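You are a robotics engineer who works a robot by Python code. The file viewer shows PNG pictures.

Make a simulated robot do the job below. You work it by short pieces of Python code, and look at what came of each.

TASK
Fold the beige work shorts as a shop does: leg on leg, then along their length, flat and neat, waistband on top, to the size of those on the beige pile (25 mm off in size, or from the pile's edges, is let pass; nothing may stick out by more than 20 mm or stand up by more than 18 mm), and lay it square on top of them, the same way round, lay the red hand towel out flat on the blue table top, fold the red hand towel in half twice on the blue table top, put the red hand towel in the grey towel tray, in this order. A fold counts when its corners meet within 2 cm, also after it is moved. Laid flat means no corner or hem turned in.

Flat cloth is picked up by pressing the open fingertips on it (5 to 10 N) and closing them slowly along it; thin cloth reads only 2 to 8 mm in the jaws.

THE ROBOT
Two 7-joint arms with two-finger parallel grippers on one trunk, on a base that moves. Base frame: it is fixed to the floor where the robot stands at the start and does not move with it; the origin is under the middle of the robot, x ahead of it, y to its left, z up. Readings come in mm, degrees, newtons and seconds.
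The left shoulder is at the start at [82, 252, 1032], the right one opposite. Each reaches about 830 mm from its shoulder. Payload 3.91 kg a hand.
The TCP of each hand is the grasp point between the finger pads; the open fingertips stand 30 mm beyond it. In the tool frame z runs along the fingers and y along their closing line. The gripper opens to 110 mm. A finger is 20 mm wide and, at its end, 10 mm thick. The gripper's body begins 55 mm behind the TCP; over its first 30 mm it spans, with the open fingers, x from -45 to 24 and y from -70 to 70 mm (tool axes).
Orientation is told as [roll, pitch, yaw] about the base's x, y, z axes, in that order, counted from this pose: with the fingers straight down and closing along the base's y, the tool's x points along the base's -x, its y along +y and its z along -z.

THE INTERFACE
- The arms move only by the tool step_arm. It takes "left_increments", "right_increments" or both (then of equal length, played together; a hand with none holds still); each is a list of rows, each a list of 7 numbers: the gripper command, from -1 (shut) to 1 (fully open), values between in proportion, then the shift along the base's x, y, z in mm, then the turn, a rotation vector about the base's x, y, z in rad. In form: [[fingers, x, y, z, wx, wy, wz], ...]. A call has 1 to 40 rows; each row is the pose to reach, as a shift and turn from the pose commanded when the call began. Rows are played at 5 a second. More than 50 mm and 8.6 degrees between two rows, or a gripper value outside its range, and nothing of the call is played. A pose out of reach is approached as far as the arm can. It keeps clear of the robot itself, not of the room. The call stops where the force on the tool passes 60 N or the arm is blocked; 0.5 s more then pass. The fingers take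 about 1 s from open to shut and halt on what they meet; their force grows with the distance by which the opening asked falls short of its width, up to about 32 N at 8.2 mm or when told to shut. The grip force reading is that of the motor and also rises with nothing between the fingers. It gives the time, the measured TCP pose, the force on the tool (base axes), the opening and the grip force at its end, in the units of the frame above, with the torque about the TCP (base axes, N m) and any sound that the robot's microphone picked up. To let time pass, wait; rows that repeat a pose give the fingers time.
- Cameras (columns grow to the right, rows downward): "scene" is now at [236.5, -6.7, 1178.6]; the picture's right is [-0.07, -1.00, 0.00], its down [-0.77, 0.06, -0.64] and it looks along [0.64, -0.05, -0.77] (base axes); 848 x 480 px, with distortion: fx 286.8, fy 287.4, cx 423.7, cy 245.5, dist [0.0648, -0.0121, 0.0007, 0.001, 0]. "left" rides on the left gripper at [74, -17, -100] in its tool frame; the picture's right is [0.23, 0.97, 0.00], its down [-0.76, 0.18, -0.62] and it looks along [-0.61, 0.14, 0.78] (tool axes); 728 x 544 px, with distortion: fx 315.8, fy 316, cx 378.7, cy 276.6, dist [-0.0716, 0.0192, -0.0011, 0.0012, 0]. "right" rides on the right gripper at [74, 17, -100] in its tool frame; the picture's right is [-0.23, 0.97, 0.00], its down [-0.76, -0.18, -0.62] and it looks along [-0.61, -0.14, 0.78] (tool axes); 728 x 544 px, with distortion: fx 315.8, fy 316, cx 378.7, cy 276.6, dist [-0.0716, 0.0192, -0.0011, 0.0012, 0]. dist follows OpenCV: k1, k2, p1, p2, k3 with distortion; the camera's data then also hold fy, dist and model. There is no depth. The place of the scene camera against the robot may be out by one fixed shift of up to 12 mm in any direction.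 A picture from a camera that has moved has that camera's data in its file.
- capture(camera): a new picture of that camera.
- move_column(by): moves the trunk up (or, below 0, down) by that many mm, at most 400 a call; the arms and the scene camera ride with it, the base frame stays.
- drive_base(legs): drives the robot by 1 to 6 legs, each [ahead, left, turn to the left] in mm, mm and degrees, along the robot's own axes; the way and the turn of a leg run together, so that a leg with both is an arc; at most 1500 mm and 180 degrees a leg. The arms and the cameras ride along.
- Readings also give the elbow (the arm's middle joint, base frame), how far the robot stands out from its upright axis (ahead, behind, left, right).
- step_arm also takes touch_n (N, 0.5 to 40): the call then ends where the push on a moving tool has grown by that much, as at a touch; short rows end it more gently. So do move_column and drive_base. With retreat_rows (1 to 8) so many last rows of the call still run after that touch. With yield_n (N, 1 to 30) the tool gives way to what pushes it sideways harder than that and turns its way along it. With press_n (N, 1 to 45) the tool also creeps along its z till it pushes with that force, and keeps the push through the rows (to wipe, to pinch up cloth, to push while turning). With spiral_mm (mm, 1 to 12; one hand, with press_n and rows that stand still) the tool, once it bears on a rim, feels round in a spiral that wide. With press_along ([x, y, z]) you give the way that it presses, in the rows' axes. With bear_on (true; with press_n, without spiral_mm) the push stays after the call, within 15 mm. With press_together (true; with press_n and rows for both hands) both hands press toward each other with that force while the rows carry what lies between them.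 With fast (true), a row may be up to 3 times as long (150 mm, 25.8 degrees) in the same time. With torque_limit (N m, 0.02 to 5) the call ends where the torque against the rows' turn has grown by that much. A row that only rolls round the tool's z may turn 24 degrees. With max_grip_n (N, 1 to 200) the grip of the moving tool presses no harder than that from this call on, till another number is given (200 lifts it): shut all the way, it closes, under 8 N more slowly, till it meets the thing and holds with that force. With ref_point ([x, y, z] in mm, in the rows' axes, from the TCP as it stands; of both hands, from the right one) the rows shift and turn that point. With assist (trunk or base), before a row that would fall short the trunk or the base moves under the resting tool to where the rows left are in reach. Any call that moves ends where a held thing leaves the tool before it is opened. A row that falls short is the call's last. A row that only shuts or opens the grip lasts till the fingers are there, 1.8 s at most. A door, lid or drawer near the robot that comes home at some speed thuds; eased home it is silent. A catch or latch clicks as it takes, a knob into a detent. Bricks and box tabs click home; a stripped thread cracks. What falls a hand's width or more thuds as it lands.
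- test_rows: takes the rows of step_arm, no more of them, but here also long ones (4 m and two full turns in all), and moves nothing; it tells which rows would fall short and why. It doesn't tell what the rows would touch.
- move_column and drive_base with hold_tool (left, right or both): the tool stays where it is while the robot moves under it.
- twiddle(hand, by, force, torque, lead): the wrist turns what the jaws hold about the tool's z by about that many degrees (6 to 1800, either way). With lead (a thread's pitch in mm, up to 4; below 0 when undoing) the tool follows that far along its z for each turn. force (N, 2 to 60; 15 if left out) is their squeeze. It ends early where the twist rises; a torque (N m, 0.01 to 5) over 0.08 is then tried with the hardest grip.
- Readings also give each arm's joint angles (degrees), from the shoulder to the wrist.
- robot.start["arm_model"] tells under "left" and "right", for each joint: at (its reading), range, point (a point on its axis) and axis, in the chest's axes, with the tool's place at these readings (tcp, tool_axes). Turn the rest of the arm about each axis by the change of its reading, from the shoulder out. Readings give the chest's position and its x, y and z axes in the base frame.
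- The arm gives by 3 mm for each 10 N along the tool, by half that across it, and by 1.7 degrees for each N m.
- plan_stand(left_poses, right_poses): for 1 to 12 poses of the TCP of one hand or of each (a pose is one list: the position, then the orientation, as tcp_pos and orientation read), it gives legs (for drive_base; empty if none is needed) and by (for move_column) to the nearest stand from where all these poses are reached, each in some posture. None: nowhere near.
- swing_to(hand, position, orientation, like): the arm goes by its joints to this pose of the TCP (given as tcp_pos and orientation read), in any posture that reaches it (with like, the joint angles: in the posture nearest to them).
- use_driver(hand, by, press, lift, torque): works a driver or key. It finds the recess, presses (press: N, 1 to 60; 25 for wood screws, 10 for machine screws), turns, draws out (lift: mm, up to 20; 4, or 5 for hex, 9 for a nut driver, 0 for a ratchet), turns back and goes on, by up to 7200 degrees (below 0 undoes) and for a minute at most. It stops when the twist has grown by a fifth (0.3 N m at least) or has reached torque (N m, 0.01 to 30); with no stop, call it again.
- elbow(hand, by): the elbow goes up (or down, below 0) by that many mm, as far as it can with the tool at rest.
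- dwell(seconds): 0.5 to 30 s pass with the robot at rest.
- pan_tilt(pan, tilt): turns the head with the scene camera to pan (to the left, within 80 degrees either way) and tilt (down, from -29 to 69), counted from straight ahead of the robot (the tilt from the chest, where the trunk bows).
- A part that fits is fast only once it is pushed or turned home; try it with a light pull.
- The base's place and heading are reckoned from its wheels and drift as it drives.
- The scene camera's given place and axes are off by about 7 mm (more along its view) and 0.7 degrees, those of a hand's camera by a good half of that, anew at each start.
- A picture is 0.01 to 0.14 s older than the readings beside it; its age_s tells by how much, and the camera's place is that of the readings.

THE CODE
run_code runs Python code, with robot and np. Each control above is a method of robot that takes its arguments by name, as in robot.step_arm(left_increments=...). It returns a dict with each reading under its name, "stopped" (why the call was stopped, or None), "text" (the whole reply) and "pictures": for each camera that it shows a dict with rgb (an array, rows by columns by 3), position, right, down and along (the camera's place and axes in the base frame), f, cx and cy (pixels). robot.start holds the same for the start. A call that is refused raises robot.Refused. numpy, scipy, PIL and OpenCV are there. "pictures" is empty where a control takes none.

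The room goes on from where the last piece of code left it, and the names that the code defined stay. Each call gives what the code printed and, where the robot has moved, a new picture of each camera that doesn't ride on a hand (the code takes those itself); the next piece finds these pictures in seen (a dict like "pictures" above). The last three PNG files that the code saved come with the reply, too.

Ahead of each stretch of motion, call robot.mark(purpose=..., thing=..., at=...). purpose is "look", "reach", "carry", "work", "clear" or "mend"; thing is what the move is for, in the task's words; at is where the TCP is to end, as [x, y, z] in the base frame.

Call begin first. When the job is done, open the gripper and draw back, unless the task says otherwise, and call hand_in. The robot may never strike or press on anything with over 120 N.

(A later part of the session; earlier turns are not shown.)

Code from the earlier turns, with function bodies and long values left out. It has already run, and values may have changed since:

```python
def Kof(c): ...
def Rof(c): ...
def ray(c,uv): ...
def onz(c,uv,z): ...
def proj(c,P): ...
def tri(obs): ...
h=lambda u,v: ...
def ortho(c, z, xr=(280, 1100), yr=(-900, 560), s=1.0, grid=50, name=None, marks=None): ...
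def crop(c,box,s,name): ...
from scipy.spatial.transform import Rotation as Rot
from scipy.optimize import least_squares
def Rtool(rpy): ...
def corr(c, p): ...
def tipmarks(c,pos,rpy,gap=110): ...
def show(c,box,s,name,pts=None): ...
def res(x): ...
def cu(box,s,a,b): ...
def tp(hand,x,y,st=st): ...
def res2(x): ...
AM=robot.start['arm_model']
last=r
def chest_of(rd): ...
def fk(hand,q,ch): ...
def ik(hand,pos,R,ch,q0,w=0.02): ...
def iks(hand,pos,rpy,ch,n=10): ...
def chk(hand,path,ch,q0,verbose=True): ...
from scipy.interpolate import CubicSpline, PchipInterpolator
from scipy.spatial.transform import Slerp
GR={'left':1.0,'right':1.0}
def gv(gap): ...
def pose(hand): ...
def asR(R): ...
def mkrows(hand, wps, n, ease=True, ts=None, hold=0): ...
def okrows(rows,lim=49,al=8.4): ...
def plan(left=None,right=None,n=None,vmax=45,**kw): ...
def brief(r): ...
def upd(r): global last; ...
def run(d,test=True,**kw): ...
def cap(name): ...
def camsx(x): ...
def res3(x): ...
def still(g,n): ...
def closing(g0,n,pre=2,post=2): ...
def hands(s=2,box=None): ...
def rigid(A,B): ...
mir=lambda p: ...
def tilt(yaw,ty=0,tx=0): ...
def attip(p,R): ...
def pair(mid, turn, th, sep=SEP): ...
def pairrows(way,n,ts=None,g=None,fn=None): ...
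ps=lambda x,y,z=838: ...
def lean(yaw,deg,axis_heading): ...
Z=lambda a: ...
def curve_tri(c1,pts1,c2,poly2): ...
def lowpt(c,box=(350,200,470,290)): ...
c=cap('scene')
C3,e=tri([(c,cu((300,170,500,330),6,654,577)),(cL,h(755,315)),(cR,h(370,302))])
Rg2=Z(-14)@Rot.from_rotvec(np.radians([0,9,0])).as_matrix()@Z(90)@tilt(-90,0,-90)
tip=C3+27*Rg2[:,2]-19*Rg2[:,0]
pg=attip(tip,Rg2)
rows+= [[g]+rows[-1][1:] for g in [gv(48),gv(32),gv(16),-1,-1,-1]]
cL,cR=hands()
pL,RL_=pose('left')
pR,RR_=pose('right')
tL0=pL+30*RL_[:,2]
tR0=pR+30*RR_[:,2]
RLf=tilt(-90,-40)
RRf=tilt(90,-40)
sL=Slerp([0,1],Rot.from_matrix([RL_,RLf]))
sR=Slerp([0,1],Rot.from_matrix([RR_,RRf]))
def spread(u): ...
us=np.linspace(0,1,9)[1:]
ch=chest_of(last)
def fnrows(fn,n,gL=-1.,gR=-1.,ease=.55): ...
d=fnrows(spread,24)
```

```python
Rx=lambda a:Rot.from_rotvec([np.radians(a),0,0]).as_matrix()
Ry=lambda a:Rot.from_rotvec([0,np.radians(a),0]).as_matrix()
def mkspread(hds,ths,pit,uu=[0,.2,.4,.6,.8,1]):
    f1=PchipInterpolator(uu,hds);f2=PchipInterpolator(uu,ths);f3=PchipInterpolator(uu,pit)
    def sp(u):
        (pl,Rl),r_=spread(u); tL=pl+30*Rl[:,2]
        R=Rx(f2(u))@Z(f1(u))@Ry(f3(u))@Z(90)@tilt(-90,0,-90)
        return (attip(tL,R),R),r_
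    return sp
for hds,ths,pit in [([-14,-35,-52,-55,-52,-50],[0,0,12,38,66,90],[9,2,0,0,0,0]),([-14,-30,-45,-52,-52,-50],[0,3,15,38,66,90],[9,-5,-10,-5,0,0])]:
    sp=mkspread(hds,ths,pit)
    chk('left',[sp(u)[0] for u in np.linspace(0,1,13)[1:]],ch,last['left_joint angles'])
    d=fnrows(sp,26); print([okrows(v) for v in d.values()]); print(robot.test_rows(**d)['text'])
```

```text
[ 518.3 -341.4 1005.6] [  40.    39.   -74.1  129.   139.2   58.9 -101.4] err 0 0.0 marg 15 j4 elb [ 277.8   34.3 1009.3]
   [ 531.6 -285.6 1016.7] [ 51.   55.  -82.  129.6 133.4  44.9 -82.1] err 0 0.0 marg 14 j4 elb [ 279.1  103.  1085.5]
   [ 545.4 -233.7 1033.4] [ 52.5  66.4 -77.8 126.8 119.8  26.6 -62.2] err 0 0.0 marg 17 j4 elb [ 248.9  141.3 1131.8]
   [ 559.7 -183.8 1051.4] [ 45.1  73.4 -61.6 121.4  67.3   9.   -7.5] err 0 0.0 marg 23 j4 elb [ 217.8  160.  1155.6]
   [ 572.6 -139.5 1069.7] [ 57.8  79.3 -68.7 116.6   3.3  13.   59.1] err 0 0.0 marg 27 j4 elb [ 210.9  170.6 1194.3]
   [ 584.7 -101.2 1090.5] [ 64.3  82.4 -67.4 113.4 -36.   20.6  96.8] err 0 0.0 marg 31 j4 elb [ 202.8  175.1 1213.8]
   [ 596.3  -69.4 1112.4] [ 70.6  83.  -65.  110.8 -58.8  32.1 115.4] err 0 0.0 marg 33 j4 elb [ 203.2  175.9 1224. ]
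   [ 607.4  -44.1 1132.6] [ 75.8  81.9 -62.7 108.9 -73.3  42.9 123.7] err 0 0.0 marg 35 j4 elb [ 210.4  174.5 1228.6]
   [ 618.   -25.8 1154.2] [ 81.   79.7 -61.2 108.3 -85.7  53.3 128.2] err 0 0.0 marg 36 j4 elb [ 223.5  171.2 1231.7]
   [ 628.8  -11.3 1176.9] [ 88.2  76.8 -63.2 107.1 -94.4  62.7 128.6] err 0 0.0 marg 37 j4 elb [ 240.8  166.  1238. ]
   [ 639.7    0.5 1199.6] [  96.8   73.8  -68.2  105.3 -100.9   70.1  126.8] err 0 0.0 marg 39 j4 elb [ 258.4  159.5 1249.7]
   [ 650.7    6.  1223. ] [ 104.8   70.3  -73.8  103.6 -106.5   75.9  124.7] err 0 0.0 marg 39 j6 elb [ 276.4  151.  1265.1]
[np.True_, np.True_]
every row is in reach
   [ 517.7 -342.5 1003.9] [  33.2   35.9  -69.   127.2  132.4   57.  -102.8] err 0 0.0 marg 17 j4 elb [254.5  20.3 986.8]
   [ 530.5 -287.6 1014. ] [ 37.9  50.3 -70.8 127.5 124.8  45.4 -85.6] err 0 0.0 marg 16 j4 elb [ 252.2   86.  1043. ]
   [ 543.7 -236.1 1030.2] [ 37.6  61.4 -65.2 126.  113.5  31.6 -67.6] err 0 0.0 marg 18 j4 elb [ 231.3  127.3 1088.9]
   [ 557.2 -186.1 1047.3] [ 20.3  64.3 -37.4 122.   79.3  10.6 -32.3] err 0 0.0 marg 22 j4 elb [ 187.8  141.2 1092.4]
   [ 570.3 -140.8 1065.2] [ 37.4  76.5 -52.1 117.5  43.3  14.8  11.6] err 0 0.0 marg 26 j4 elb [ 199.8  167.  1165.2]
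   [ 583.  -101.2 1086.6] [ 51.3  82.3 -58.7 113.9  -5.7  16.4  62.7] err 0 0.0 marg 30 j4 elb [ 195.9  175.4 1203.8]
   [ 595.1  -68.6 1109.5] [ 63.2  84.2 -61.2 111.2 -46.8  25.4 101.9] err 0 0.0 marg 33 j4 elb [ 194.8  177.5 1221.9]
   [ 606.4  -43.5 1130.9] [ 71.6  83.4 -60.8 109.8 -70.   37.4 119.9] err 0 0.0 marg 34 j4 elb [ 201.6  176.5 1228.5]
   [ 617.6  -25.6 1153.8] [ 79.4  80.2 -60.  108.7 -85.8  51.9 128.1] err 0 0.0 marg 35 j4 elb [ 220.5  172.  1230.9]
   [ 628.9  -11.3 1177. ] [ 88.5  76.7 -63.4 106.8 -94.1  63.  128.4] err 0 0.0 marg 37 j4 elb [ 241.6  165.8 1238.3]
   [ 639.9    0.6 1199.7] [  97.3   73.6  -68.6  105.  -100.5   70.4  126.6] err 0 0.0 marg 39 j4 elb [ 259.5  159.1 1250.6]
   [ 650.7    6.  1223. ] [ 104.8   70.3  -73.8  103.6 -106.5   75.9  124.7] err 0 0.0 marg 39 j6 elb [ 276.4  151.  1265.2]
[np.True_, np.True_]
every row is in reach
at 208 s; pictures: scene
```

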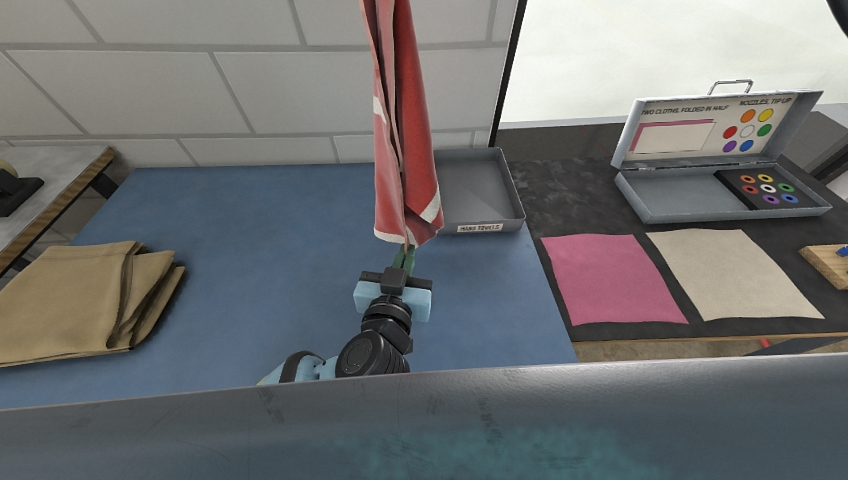

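```python
def track(hand,path,ch,q0,W=np.array([1,1,1,1,1,1,1.])):
    rg=np.array(AM[hand]['range']); mid=rg.mean(1); hw=(rg[:,1]-rg[:,0])/2
    q=np.array(q0,float); out=[]
    for pos,R in path:
        qp=q.copy()
        def f(q):
            p,Rq,_=fk(hand,q,ch)
            return np.concatenate([p-pos,200*Rot.from_matrix(Rq@R.T).as_rotvec(),0.5*((q-mid)/hw)**3,0.08*W*(q-qp)])
        q=least_squares(f,np.clip(q,rg[:,0]+1,rg[:,1]-1),bounds=(rg[:,0],rg[:,1])).x; out.append(q)
    return np.array(out)
for hds,ths,pit in [([-14,-35,-52,-55,-52,-50],[0,0,12,38,66,90],[9,2,0,0,0,0]),([-14,-38,-58,-60,-54,-50],[0,0,10,36,66,90],[9,8,8,5,2,0]),([-14,-42,-62,-62,-55,-50],[0,0,10,36,66,90],[9,5,4,2,0,0])]:
    sp=mkspread(hds,ths,pit)
    Q=track('left',[sp(u)[0] for u in np.linspace(0,1,31)[1:]],ch,last['left_joint angles']); print(Q[2::3].round(0))
    d=fnrows(sp,28); print([okrows(v) for v in d.values()]); print(robot.test_rows(**d)['text'])
```

```text
[[  26.   37.  -58.  130.  142.   47. -112.]
 [  25.   53.  -49.  129.  143.   25.  -99.]
 [  23.   64.  -37.  124.  143.    2.  -90.]
 [  28.   73.  -34.  117.  145.  -14.  -87.]
 [  40.   80.  -40.  113.  132.  -24.  -74.]
 [  52.   81.  -42.  110.  113.  -38.  -60.]
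 [  60.   79.  -42.  109.   98.  -51.  -53.]
 [  69.   75.  -42.  108.   85.  -64.  -51.]
 [  77.   71.  -44.  106.   76.  -76.  -54.]
 [  84.   66.  -47.  104.   67.  -85.  -59.]]
[np.True_, np.True_]
every row is in reach
[[  29.   39.  -58.  131.  150.   49. -116.]
 [  33.   57.  -54.  130.  160.   26. -108.]
 [  46.   72.  -60.  123.  164.    1. -102.]
 [  65.   78.  -72.  115.  152.  -18.  -86.]
 [  76.   81.  -75.  111.  135.  -30.  -71.]
 [  84.   81.  -74.  107.  118.  -42.  -61.]
 [  90.   79.  -73.  106.  103.  -52.  -54.]
 [  95.   77.  -73.  107.   89.  -61.  -50.]
 [ 100.   74.  -72.  105.   81.  -69.  -52.]
 [ 104.   70.  -73.  104.   73.  -76.  -55.]]
[np.True_, np.True_]
every row is in reach
[[  29.   40.  -58.  130.  148.   44. -113.]
 [  30.   57.  -51.  127.  153.   17. -103.]
 [  35.   68.  -47.  119.  156.  -10.  -97.]
 [  46.   74.  -50.  110.  151.  -27.  -89.]
 [  55.   78.  -53.  107.  138.  -35.  -77.]
 [  65.   79.  -54.  104.  121.  -47.  -65.]
 [  73.   78.  -54.  104.  105.  -56.  -57.]
 [  80.   75.  -54.  105.   90.  -65.  -53.]
 [  86.   72.  -55.  105.   79.  -74.  -54.]
 [  91.   68.  -56.  104.   70.  -81.  -57.]]
[np.True_, np.True_]
every row is in reach
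at 208 s; pictures: scene
```

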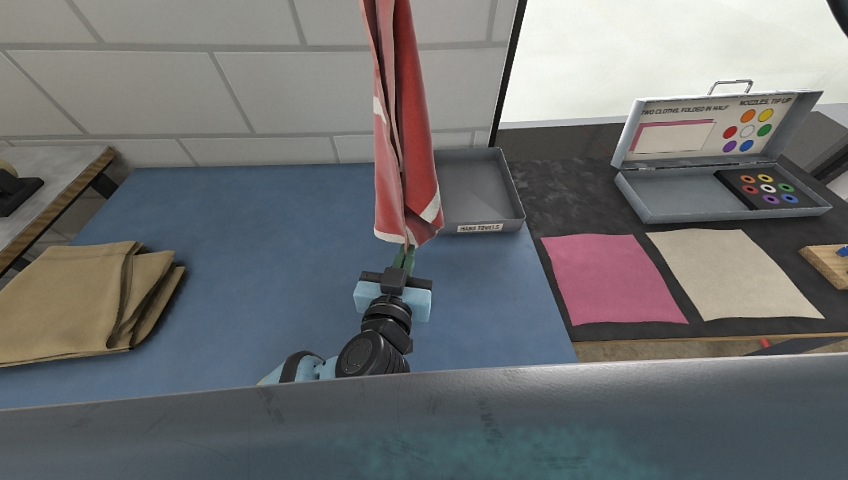

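```python
sp=mkspread([-14,-40,-58,-60,-54,-50],[0,0,10,36,66,90],[9,3,2,1,0,0])
d=fnrows(sp,26); print([okrows(v) for v in d.values()])
robot.mark(purpose='work',thing='red hand towel (spread it between the hands)',at=[651,6,1223])
r=run(d)
cL,cR=hands()
```

```text
[np.True_, np.True_]
t 213.3 stopped None
  left [650.7, 6.8, 1222.5] [39.7, 0.1, -90.0] F [0.0, 0.5, -0.3] gap 2.9 gf 31.6 q [84, 65, -46, 103, 67, -86, -59]
  right [650.7, -401.5, 1222.9] [-40.1, -0.1, 90.2] F [-0.5, 0.2, -0.4] gap 4.0 gf 30.6 q [124, 11, -98, 90, 73, -78, -9]
  > left joints allow a turn about the tool's z of: [110.0, -250.0]
  > right joints allow a turn about the tool's z of: [210.0, -160.0]
at 214 s; pictures: scene, c1.png, c2.png
```

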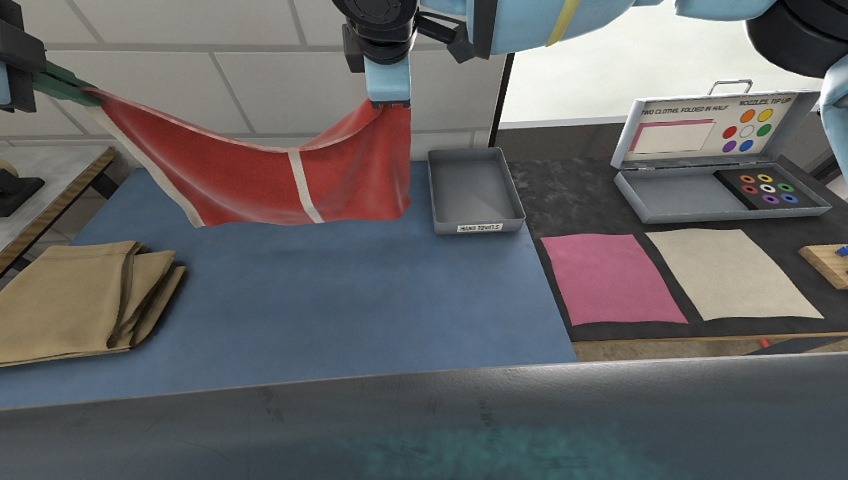

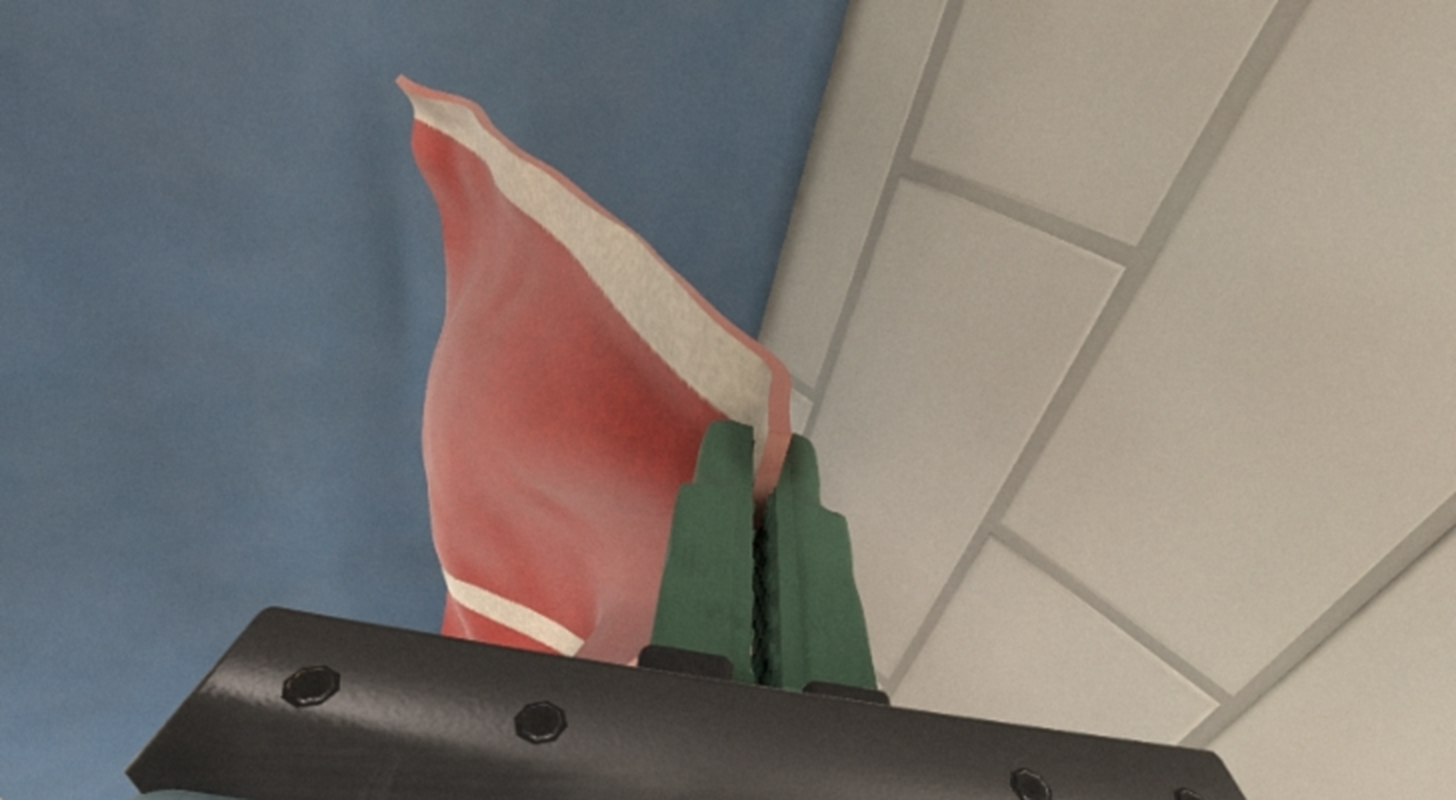

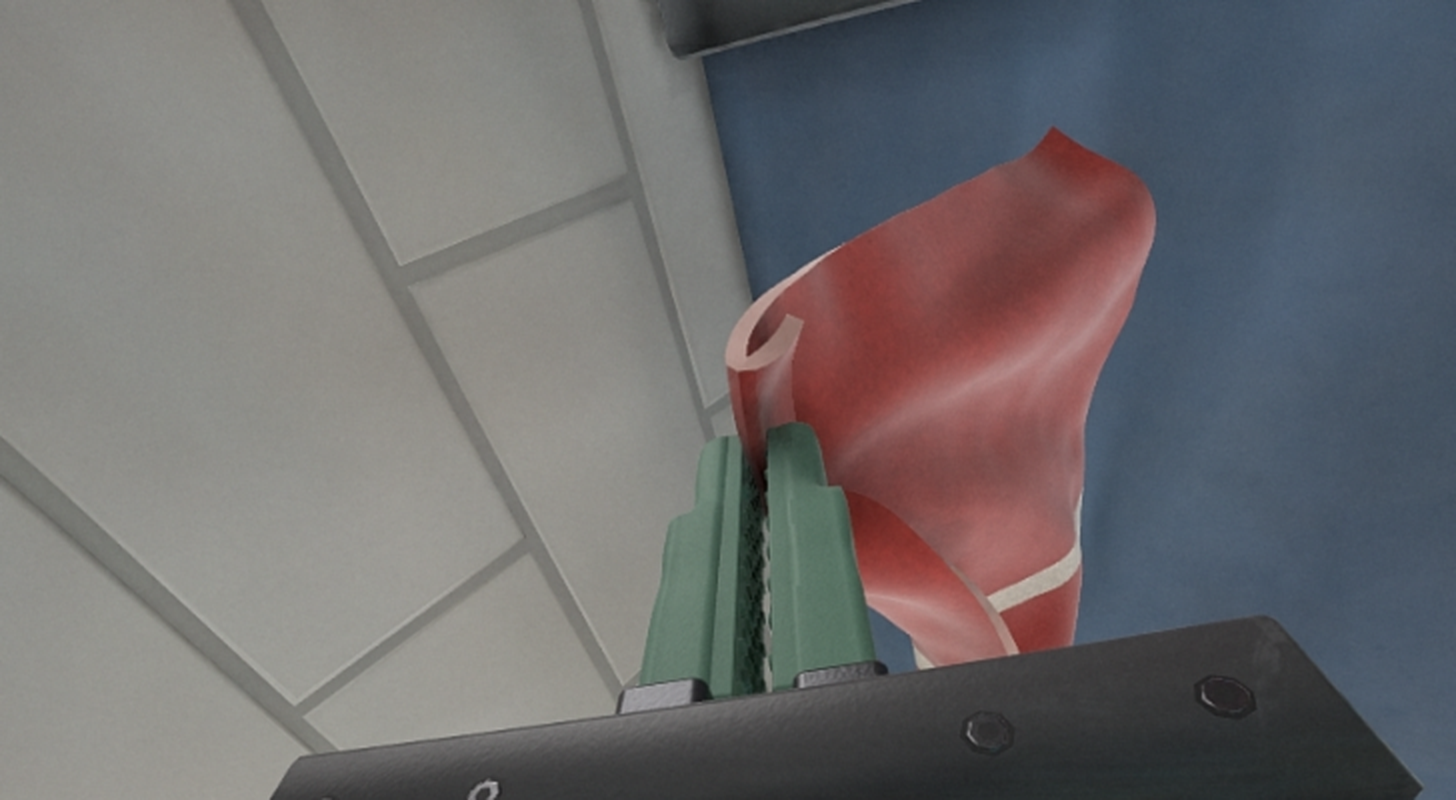

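```python
c=cap('scene'); cL,cR=hands()
show(c,(60,60,460,260),4,'s.png')
```

```text
at 215 s; pictures: c1.png, c2.png, s.png
```

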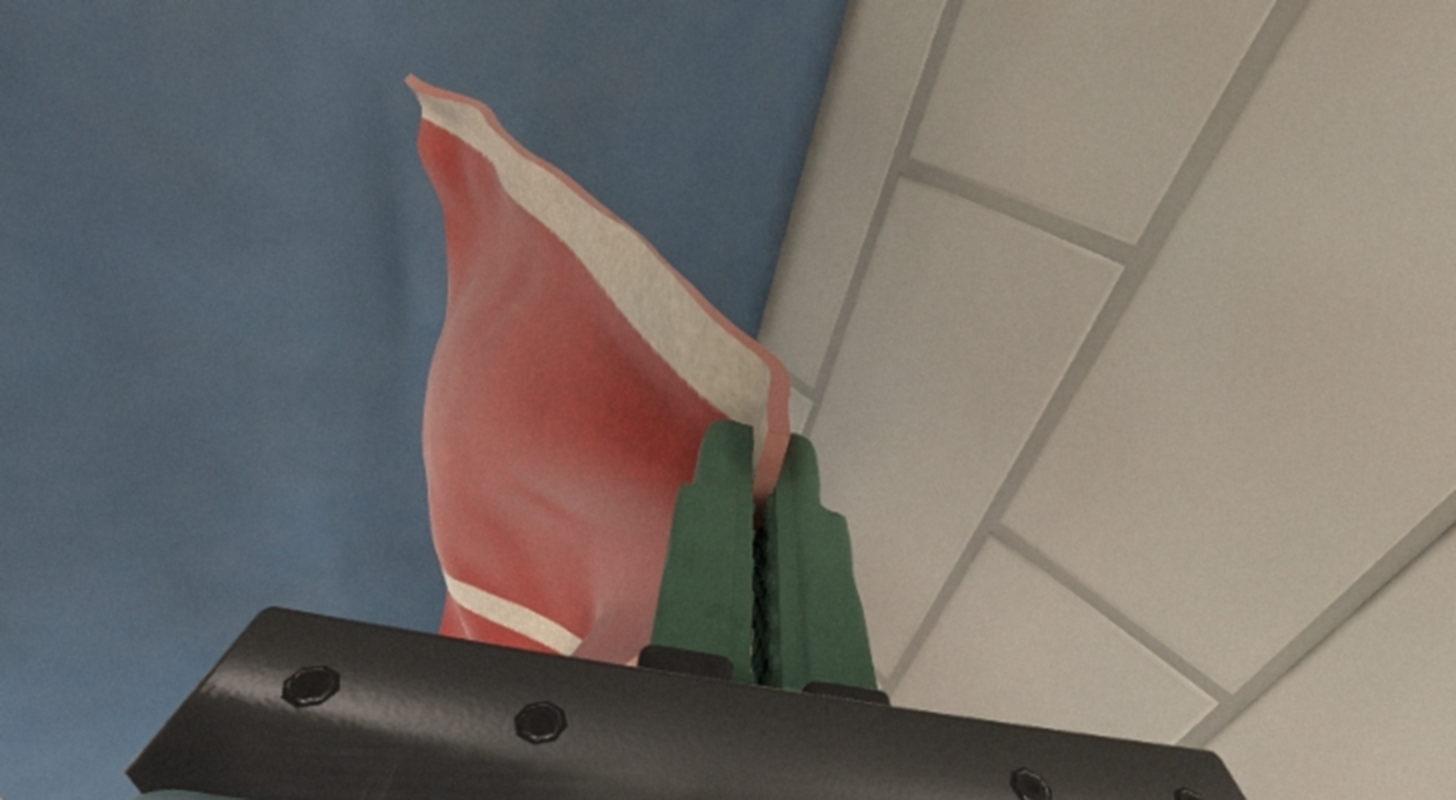

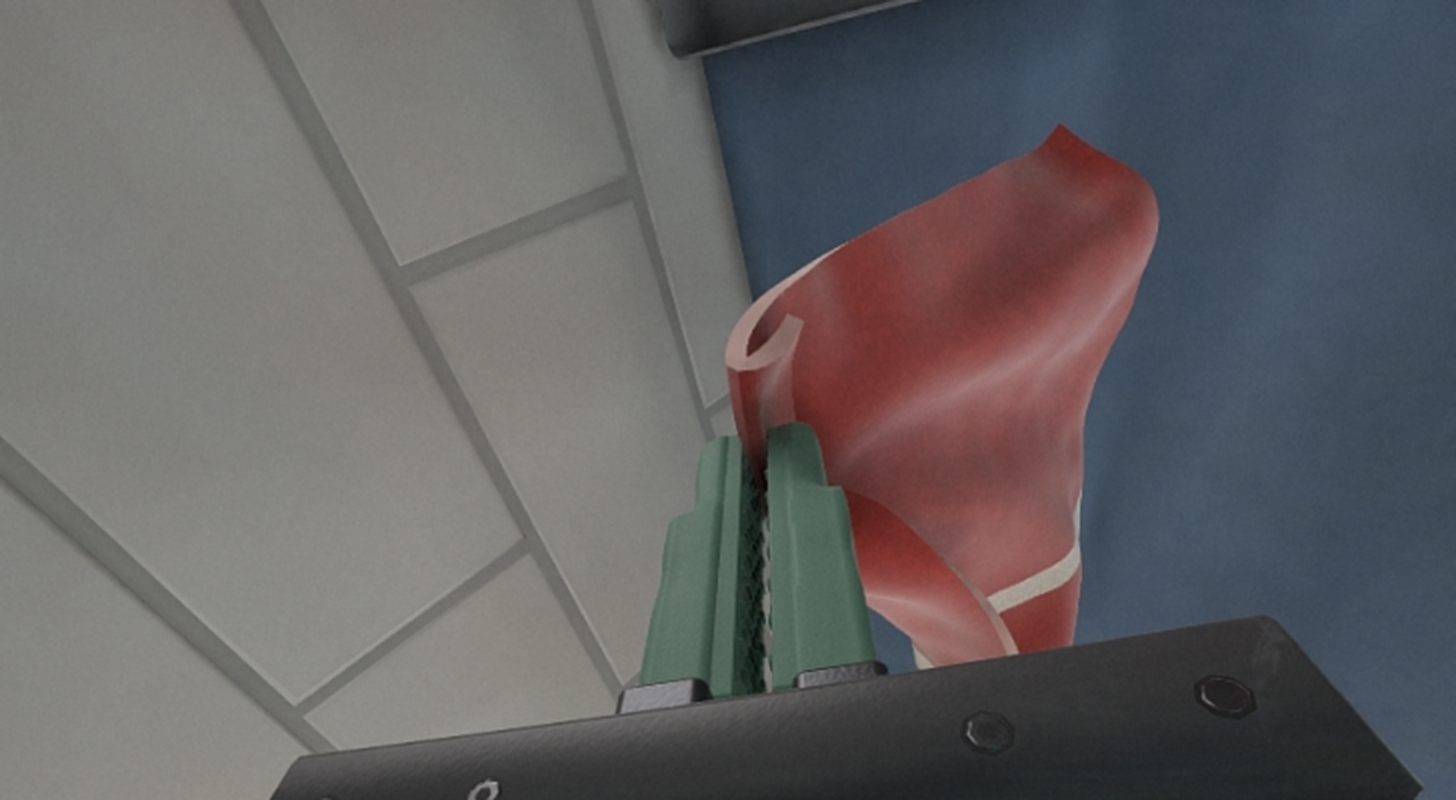

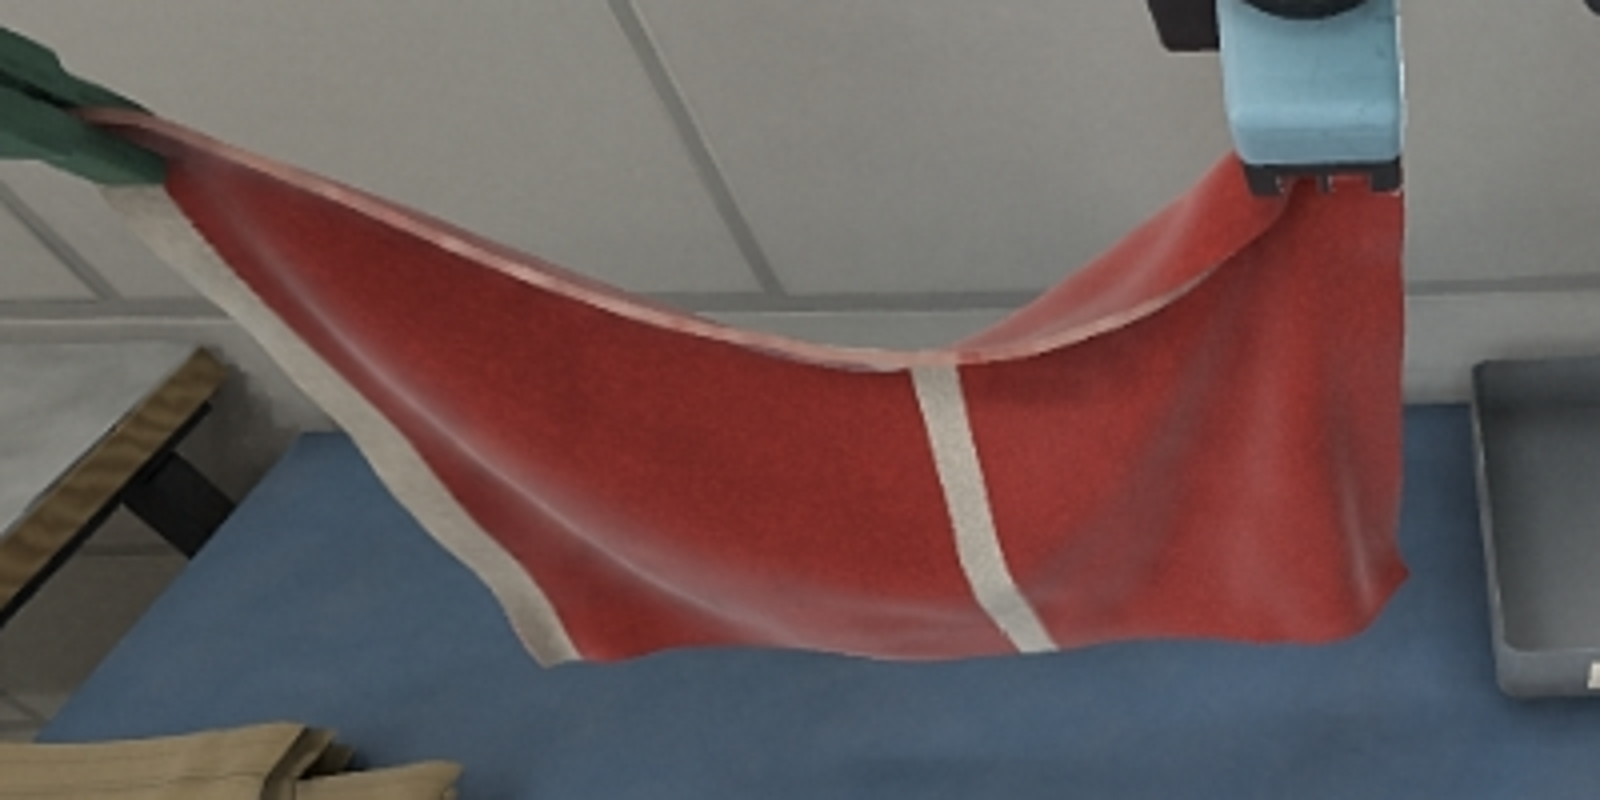

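```python
B=(60,60,460,260)
print('C4',tri([(c,cu(B,4,543,666)),(cL,h(408,77))]))
print('C2',tri([(c,cu(B,4,1409,574)),(cR,h(1060,124))]))
print('stripe bottom',tri([(c,cu(B,4,1035,652)),(cL,h(447,582)),(cR,h(1080,550))]))
for a,b in [(100,115),(300,180),(500,265),(700,330),(935,358),(1100,330),(1200,280),(1280,215)]:
    o,dv=ray(c,cu(B,4,a,b)); print([ (o+dv*(x-o[0])/dv[0]).round(0) for x in (630,650,670)])
```

```text
C4 (array([678. ,  43.3, 929.1]), [3.0, 3.0])
C2 (array([ 696. , -423.1,  945. ]), [1.5, 1.5])
stripe bottom (array([ 655.9, -216.5,  968.3]), [18.1, 7.7, 13.4])
[array([ 630.,  -34., 1229.]), array([ 650.,  -16., 1220.]), array([ 670.,    3., 1212.])]
[array([ 630.,  -73., 1209.]), array([ 650.,  -57., 1200.]), array([ 670.,  -40., 1190.])]
[array([ 630., -113., 1180.]), array([ 650.,  -98., 1169.]), array([ 670.,  -84., 1158.])]
[array([ 630., -164., 1154.]), array([ 650., -152., 1141.]), array([ 670., -140., 1129.])]
[array([ 630., -241., 1139.]), array([ 650., -233., 1126.]), array([ 670., -225., 1113.])]
[array([ 630., -305., 1148.]), array([ 650., -301., 1135.]), array([ 670., -296., 1123.])]
[array([ 630., -347., 1167.]), array([ 650., -344., 1155.]), array([ 670., -341., 1143.])]
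[array([ 630., -379., 1190.]), array([ 650., -378., 1179.]), array([ 670., -377., 1169.])]
at 215 s; pictures: none, as the robot has not moved
```

```python
robot.mark(purpose='work',thing='red hand towel (lay it out flat on the blue table top)',at=[445,22,842])
r=upd(robot.move_column(by=-80))
pL,RL_=pose('left'); pR,RR_=pose('right')
tL0=pL+30*RL_[:,2]; tR0=pR+30*RR_[:,2]; print(tL0,tR0,last['chest position'],last['chest axes'])
uu=[0,.12,.26,.40,.60,.80,1]
fx=PchipInterpolator(uu,[0,55,112,70,-35,-135,-208])
fzL=PchipInterpolator(uu,[tL0[2],tL0[2]+3,1098,1058,975,888,821]); fzR=PchipInterpolator(uu,[tR0[2],tR0[2]+3,1090,1050,968,886,829])
fyL=PchipInterpolator([0,.25,1],[tL0[1],21,23]); fyR=PchipInterpolator([0,.25,1],[tR0[1],-409,-411])
def lay(u):
    Rl=tilt(-90,np.interp(u,[0,.3,1],[-40,-40,-42])); Rr=tilt(90,np.interp(u,[0,.3,.7,1],[-40,-38,-20,0]))
    return (attip([tL0[0]+fx(u),fyL(u),fzL(u)],Rl),Rl),(attip([tR0[0]+fx(u)+np.interp(u,[0,.5,1],[0,0,10]),fyR(u),fzR(u)],Rr),Rr)
ch=chest_of(last)
for k,hd in enumerate(('left','right')): print(track(hd,[lay(u)[k] for u in np.linspace(0,1,21)[1:]],ch,last[hd+'_joint angles'])[1::3].round(0))
d=fnrows(lay,26,ease=.4); print([okrows(v) for v in d.values()]); print(robot.test_rows(**d)['text'])
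```

```text
t 216.2 stopped None
  left [650.1, 6.6, 1145.1] [39.9, 0.3, -90.1] F [-0.2, -0.2, -0.4] gap 2.9 gf 32.2 q [84, 65, -26, 112, 66, -94, -59]
  right [650.1, -401.4, 1144.4] [-40.1, -0.4, 90.3] F [-0.4, 0.5, -0.8] gap 4.0 gf 30.9 q [117, 10, -70, 99, 54, -104, -14]
[ 669.3    6.7 1122.1] [ 669.4 -401.1 1121.5] [150.5, -402.4, 1167.1] [[0.909, -0.0186, -0.4165], [0.0204, 0.9998, 0.0001], [0.4164, -0.0086, 0.9092]]
[[ 89.  59. -30. 101.  62. -94. -64.]
 [ 92.  51. -34.  86.  56. -88. -72.]
 [ 81.  60. -32.  99.  58. -83. -65.]
 [ 61.  77. -29. 117.  61. -68. -53.]
 [ 51.  98. -43. 131.  48. -44. -32.]
 [ 51. 104. -64. 137.  18. -36.  -8.]
 [ 52. 103. -81. 139.  -9. -37.  10.]]
[[ 118.    9.  -71.   88.   54.  -99.  -21.]
 [ 116.    6.  -73.   73.   52.  -89.  -29.]
 [ 112.    8.  -74.   82.   54.  -93.  -24.]
 [ 106.   12.  -75.   97.   56.  -99.  -13.]
 [  99.   14.  -78.  108.   57. -101.   -4.]
 [  92.   14.  -81.  112.   61. -101.    1.]
 [  87.   15.  -83.  112.   65. -100.    2.]]
[np.True_, np.True_]
every row is in reach
at 217 s; pictures: scene
```

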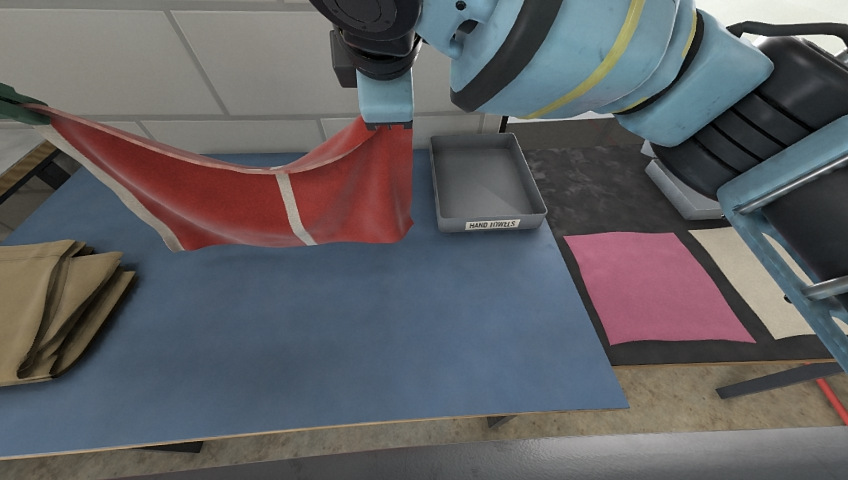

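```python
r=run(d,test=False)
cL,cR=hands()
c=cap('scene'); ortho(c,804,(330,850),(-560,160),2,50,'o.png');
```

```text
t 223.8 stopped None
  left [441.5, 23.6, 841.0] [41.9, -0.1, -89.9] F [-0.2, 0.2, -0.5] gap 2.9 gf 32.0 q [45, 103, -75, 138, -11, -37, 13]
  right [472.2, -411.2, 857.5] [0.0, 0.1, 89.8] F [0.2, -0.1, -0.3] gap 4.0 gf 30.6 q [87, 15, -83, 112, 65, -99, 2]
  > left joints allow a turn about the tool's z of: [250.0, -210.0]
  > right joints allow a turn about the tool's z of: [180.0, -180.0]
at 224 s; pictures: scene, c1.png, c2.png, o.png
```

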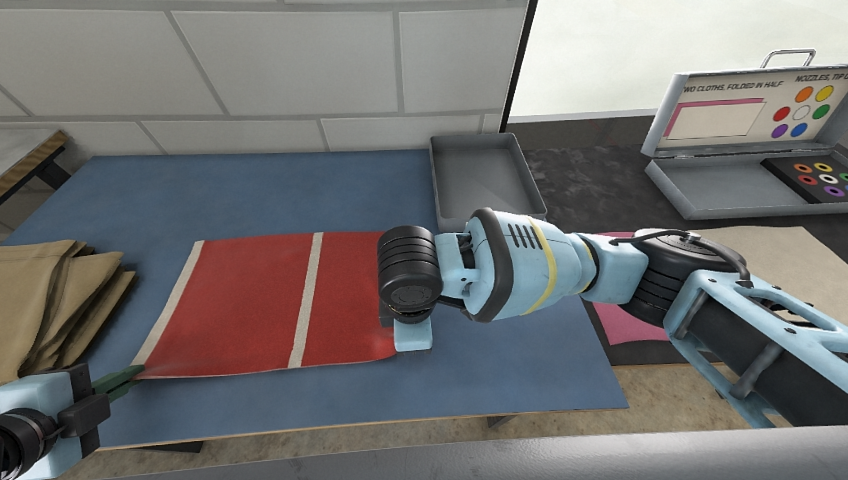

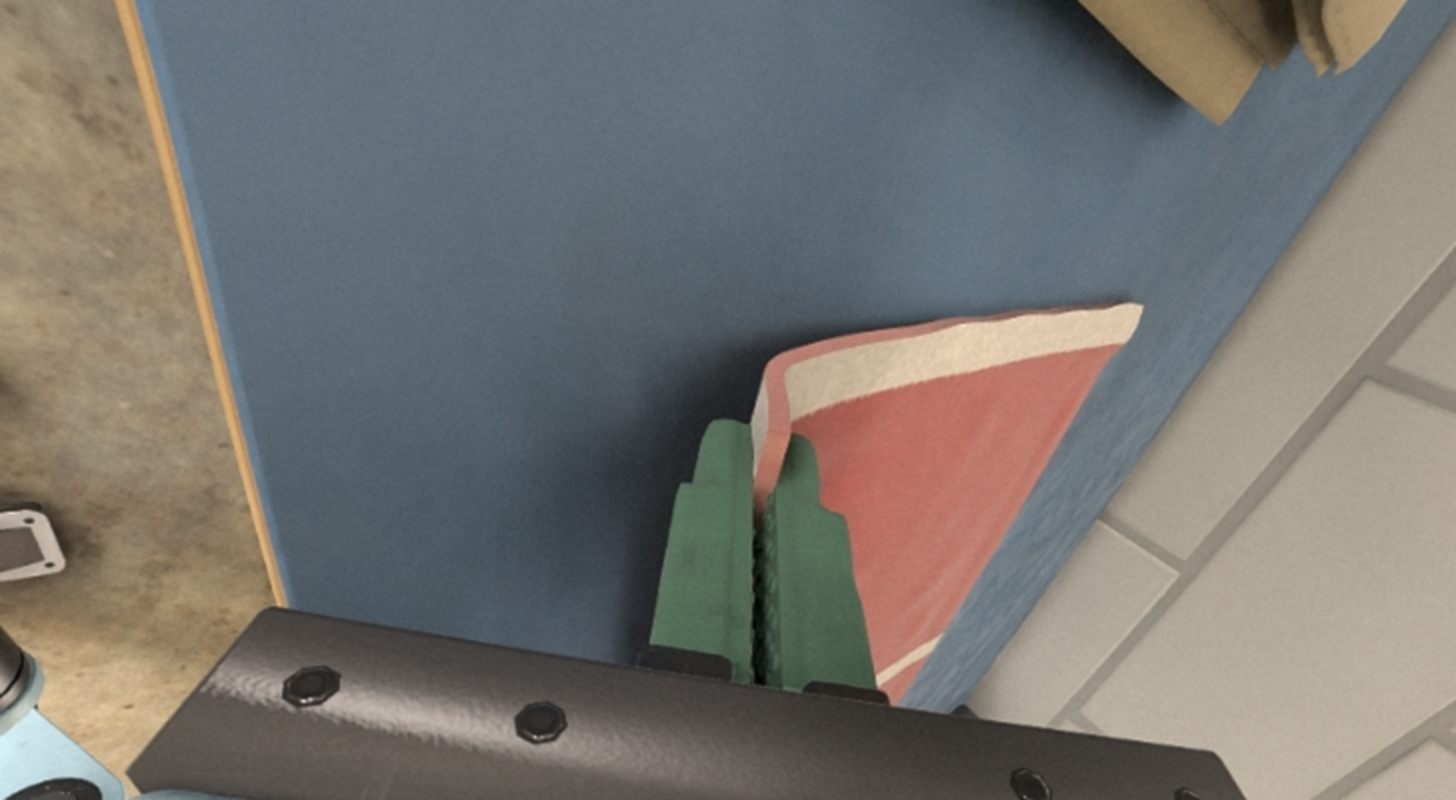

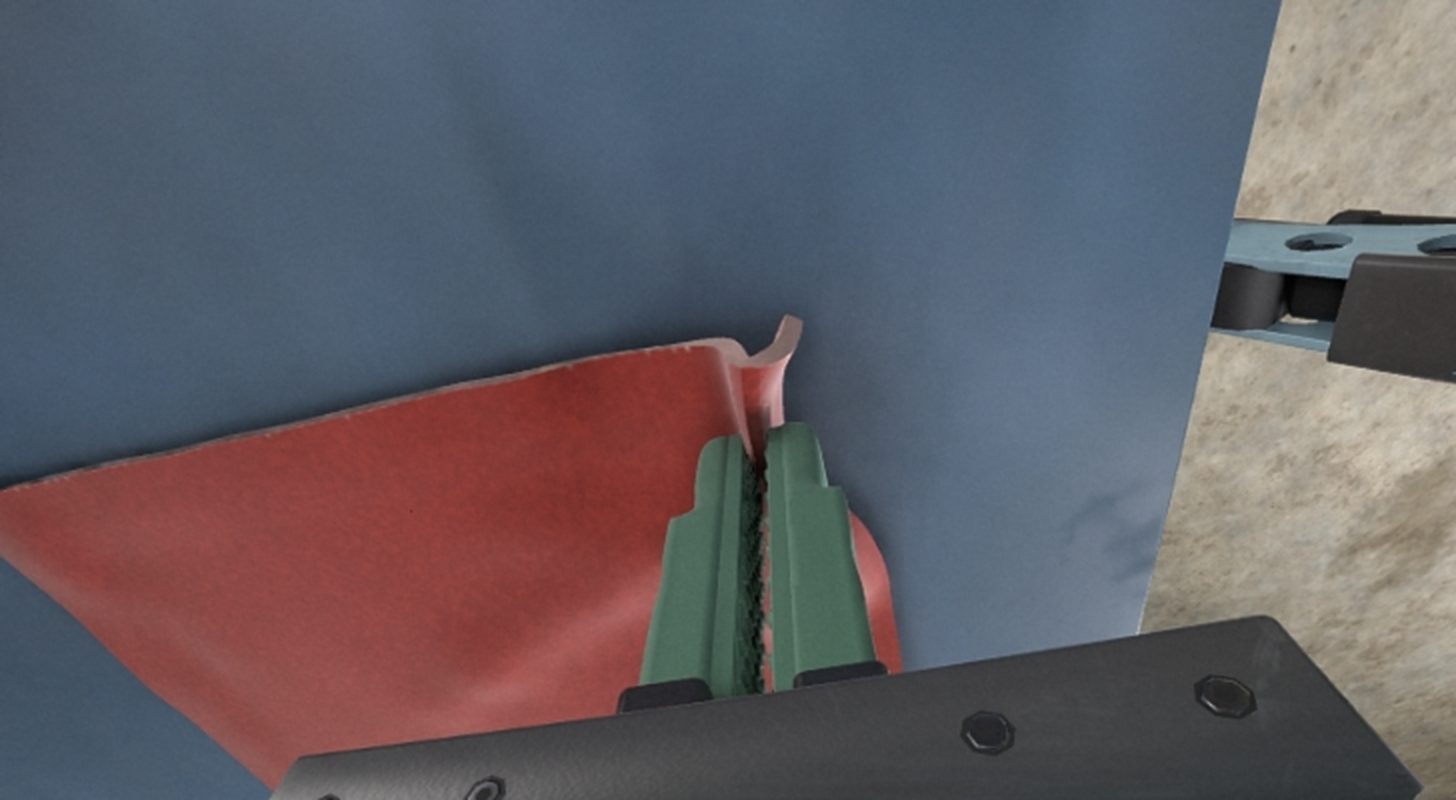

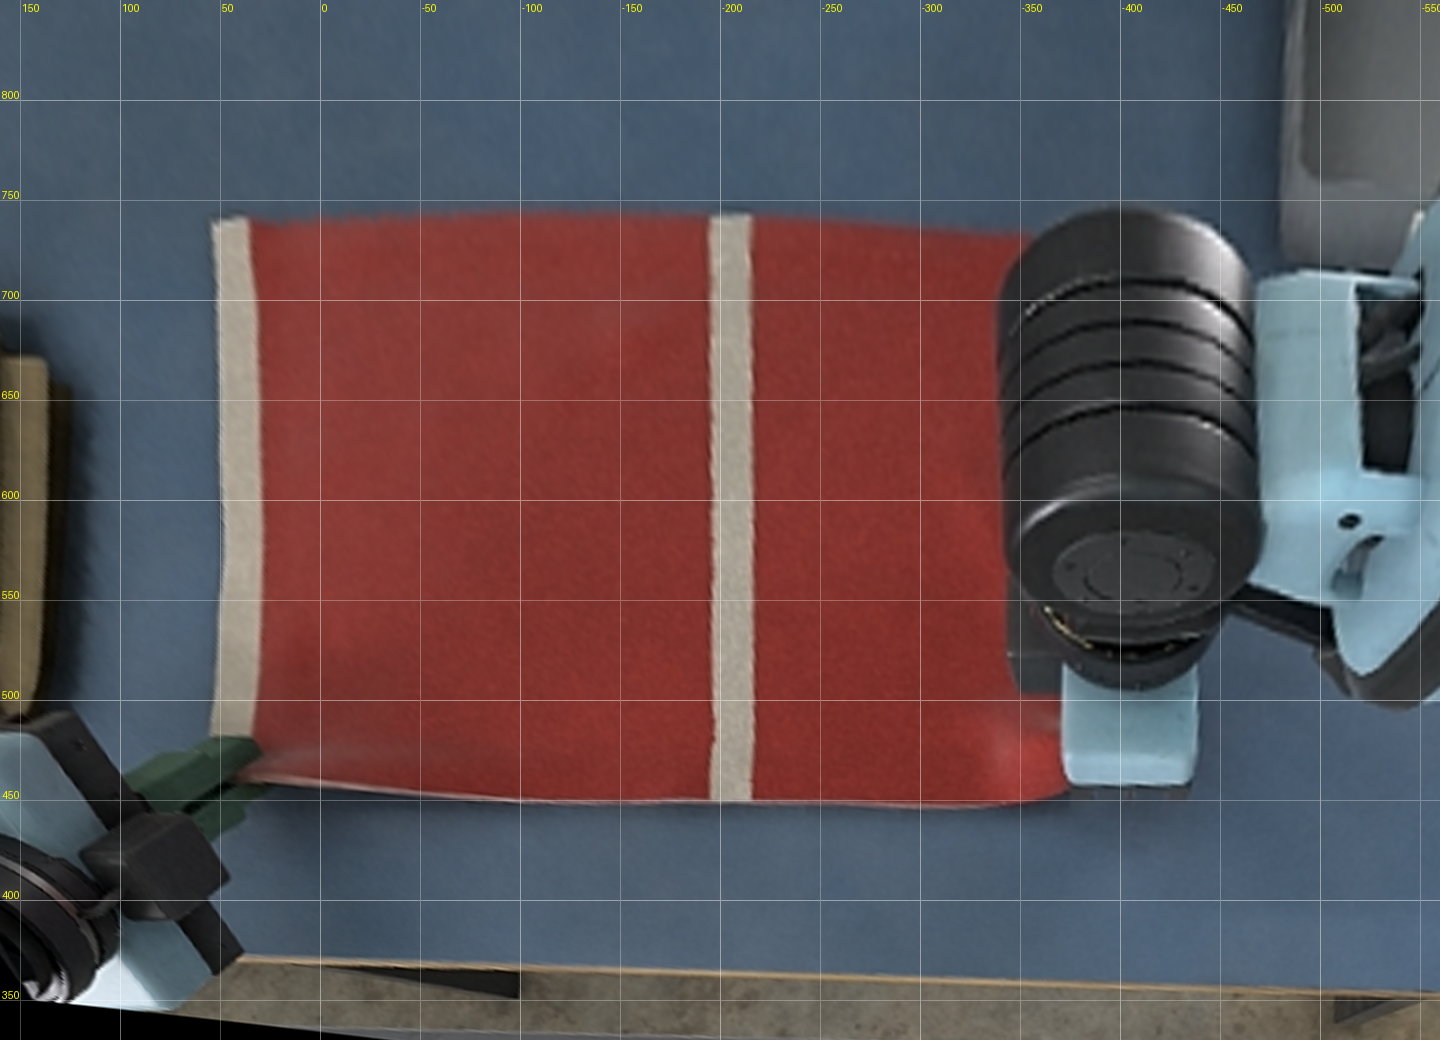

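```python
pL,RL_=pose('left'); pR,RR_=pose('right')
robot.mark(purpose='clear',thing='red hand towel',at=[470,20,930])
g1=gv(16); g2=gv(44)
# left: open a little, slide back off the corner, rise;  right: open, rise
L=[[g1,0,0,0,0,0,0]]*2; Rr=[[gv(24),0,0,0,0,0,0],[g2,0,0,0,0,0,0]]
GR['left']=g1; GR['right']=g2
rl=mkrows('left',[(pL+[-16,0,6],tilt(-90,-41),g1),(pL+[-24,0,32],tilt(-90,-33),gv(24)),(pL+[5,0,75],tilt(-90,-22),gv(36)),(pL+[55,0,105],tilt(-90,-12),g2)],9,ts=[1,2,3,4])
rr=mkrows('right',[(pR+[-2,0,12],None,g2),(pR+[0,-4,45],None,g2),(pR+[15,-8,75],tilt(90,-6),g2),(pR+[35,-10,92],tilt(90,-12),g2)],9,ts=[1,2,3,4])
d={'left_increments':L+rl,'right_increments':Rr+rr}; print([okrows(v) for v in d.values()])
r=run(d)
cL,cR=hands()
c=cap('scene'); ortho(c,804,(330,850),(-560,160),2,50,'o.png');
```

```text
[np.True_, np.True_]
t 227.3 stopped None
  left [497.2, 22.9, 946.0] [12.3, -0.1, -90.1] F [-0.1, 0.7, 0.1] gap 44.6 gf 0.0 q [6, 140, -19, 128, 105, -22, -55]
  right [506.9, -421.9, 949.5] [-12.1, 0.2, 90.2] F [-0.3, -0.2, -0.6] gap 43.9 gf 0.0 q [104, 16, -84, 118, 70, -99, 7]
  > left joints allow a turn about the tool's z of: [120.0, -240.0]
  > right joints allow a turn about the tool's z of: [170.0, -180.0]
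at 227 s; pictures: scene, c1.png, c2.png, o.png
```

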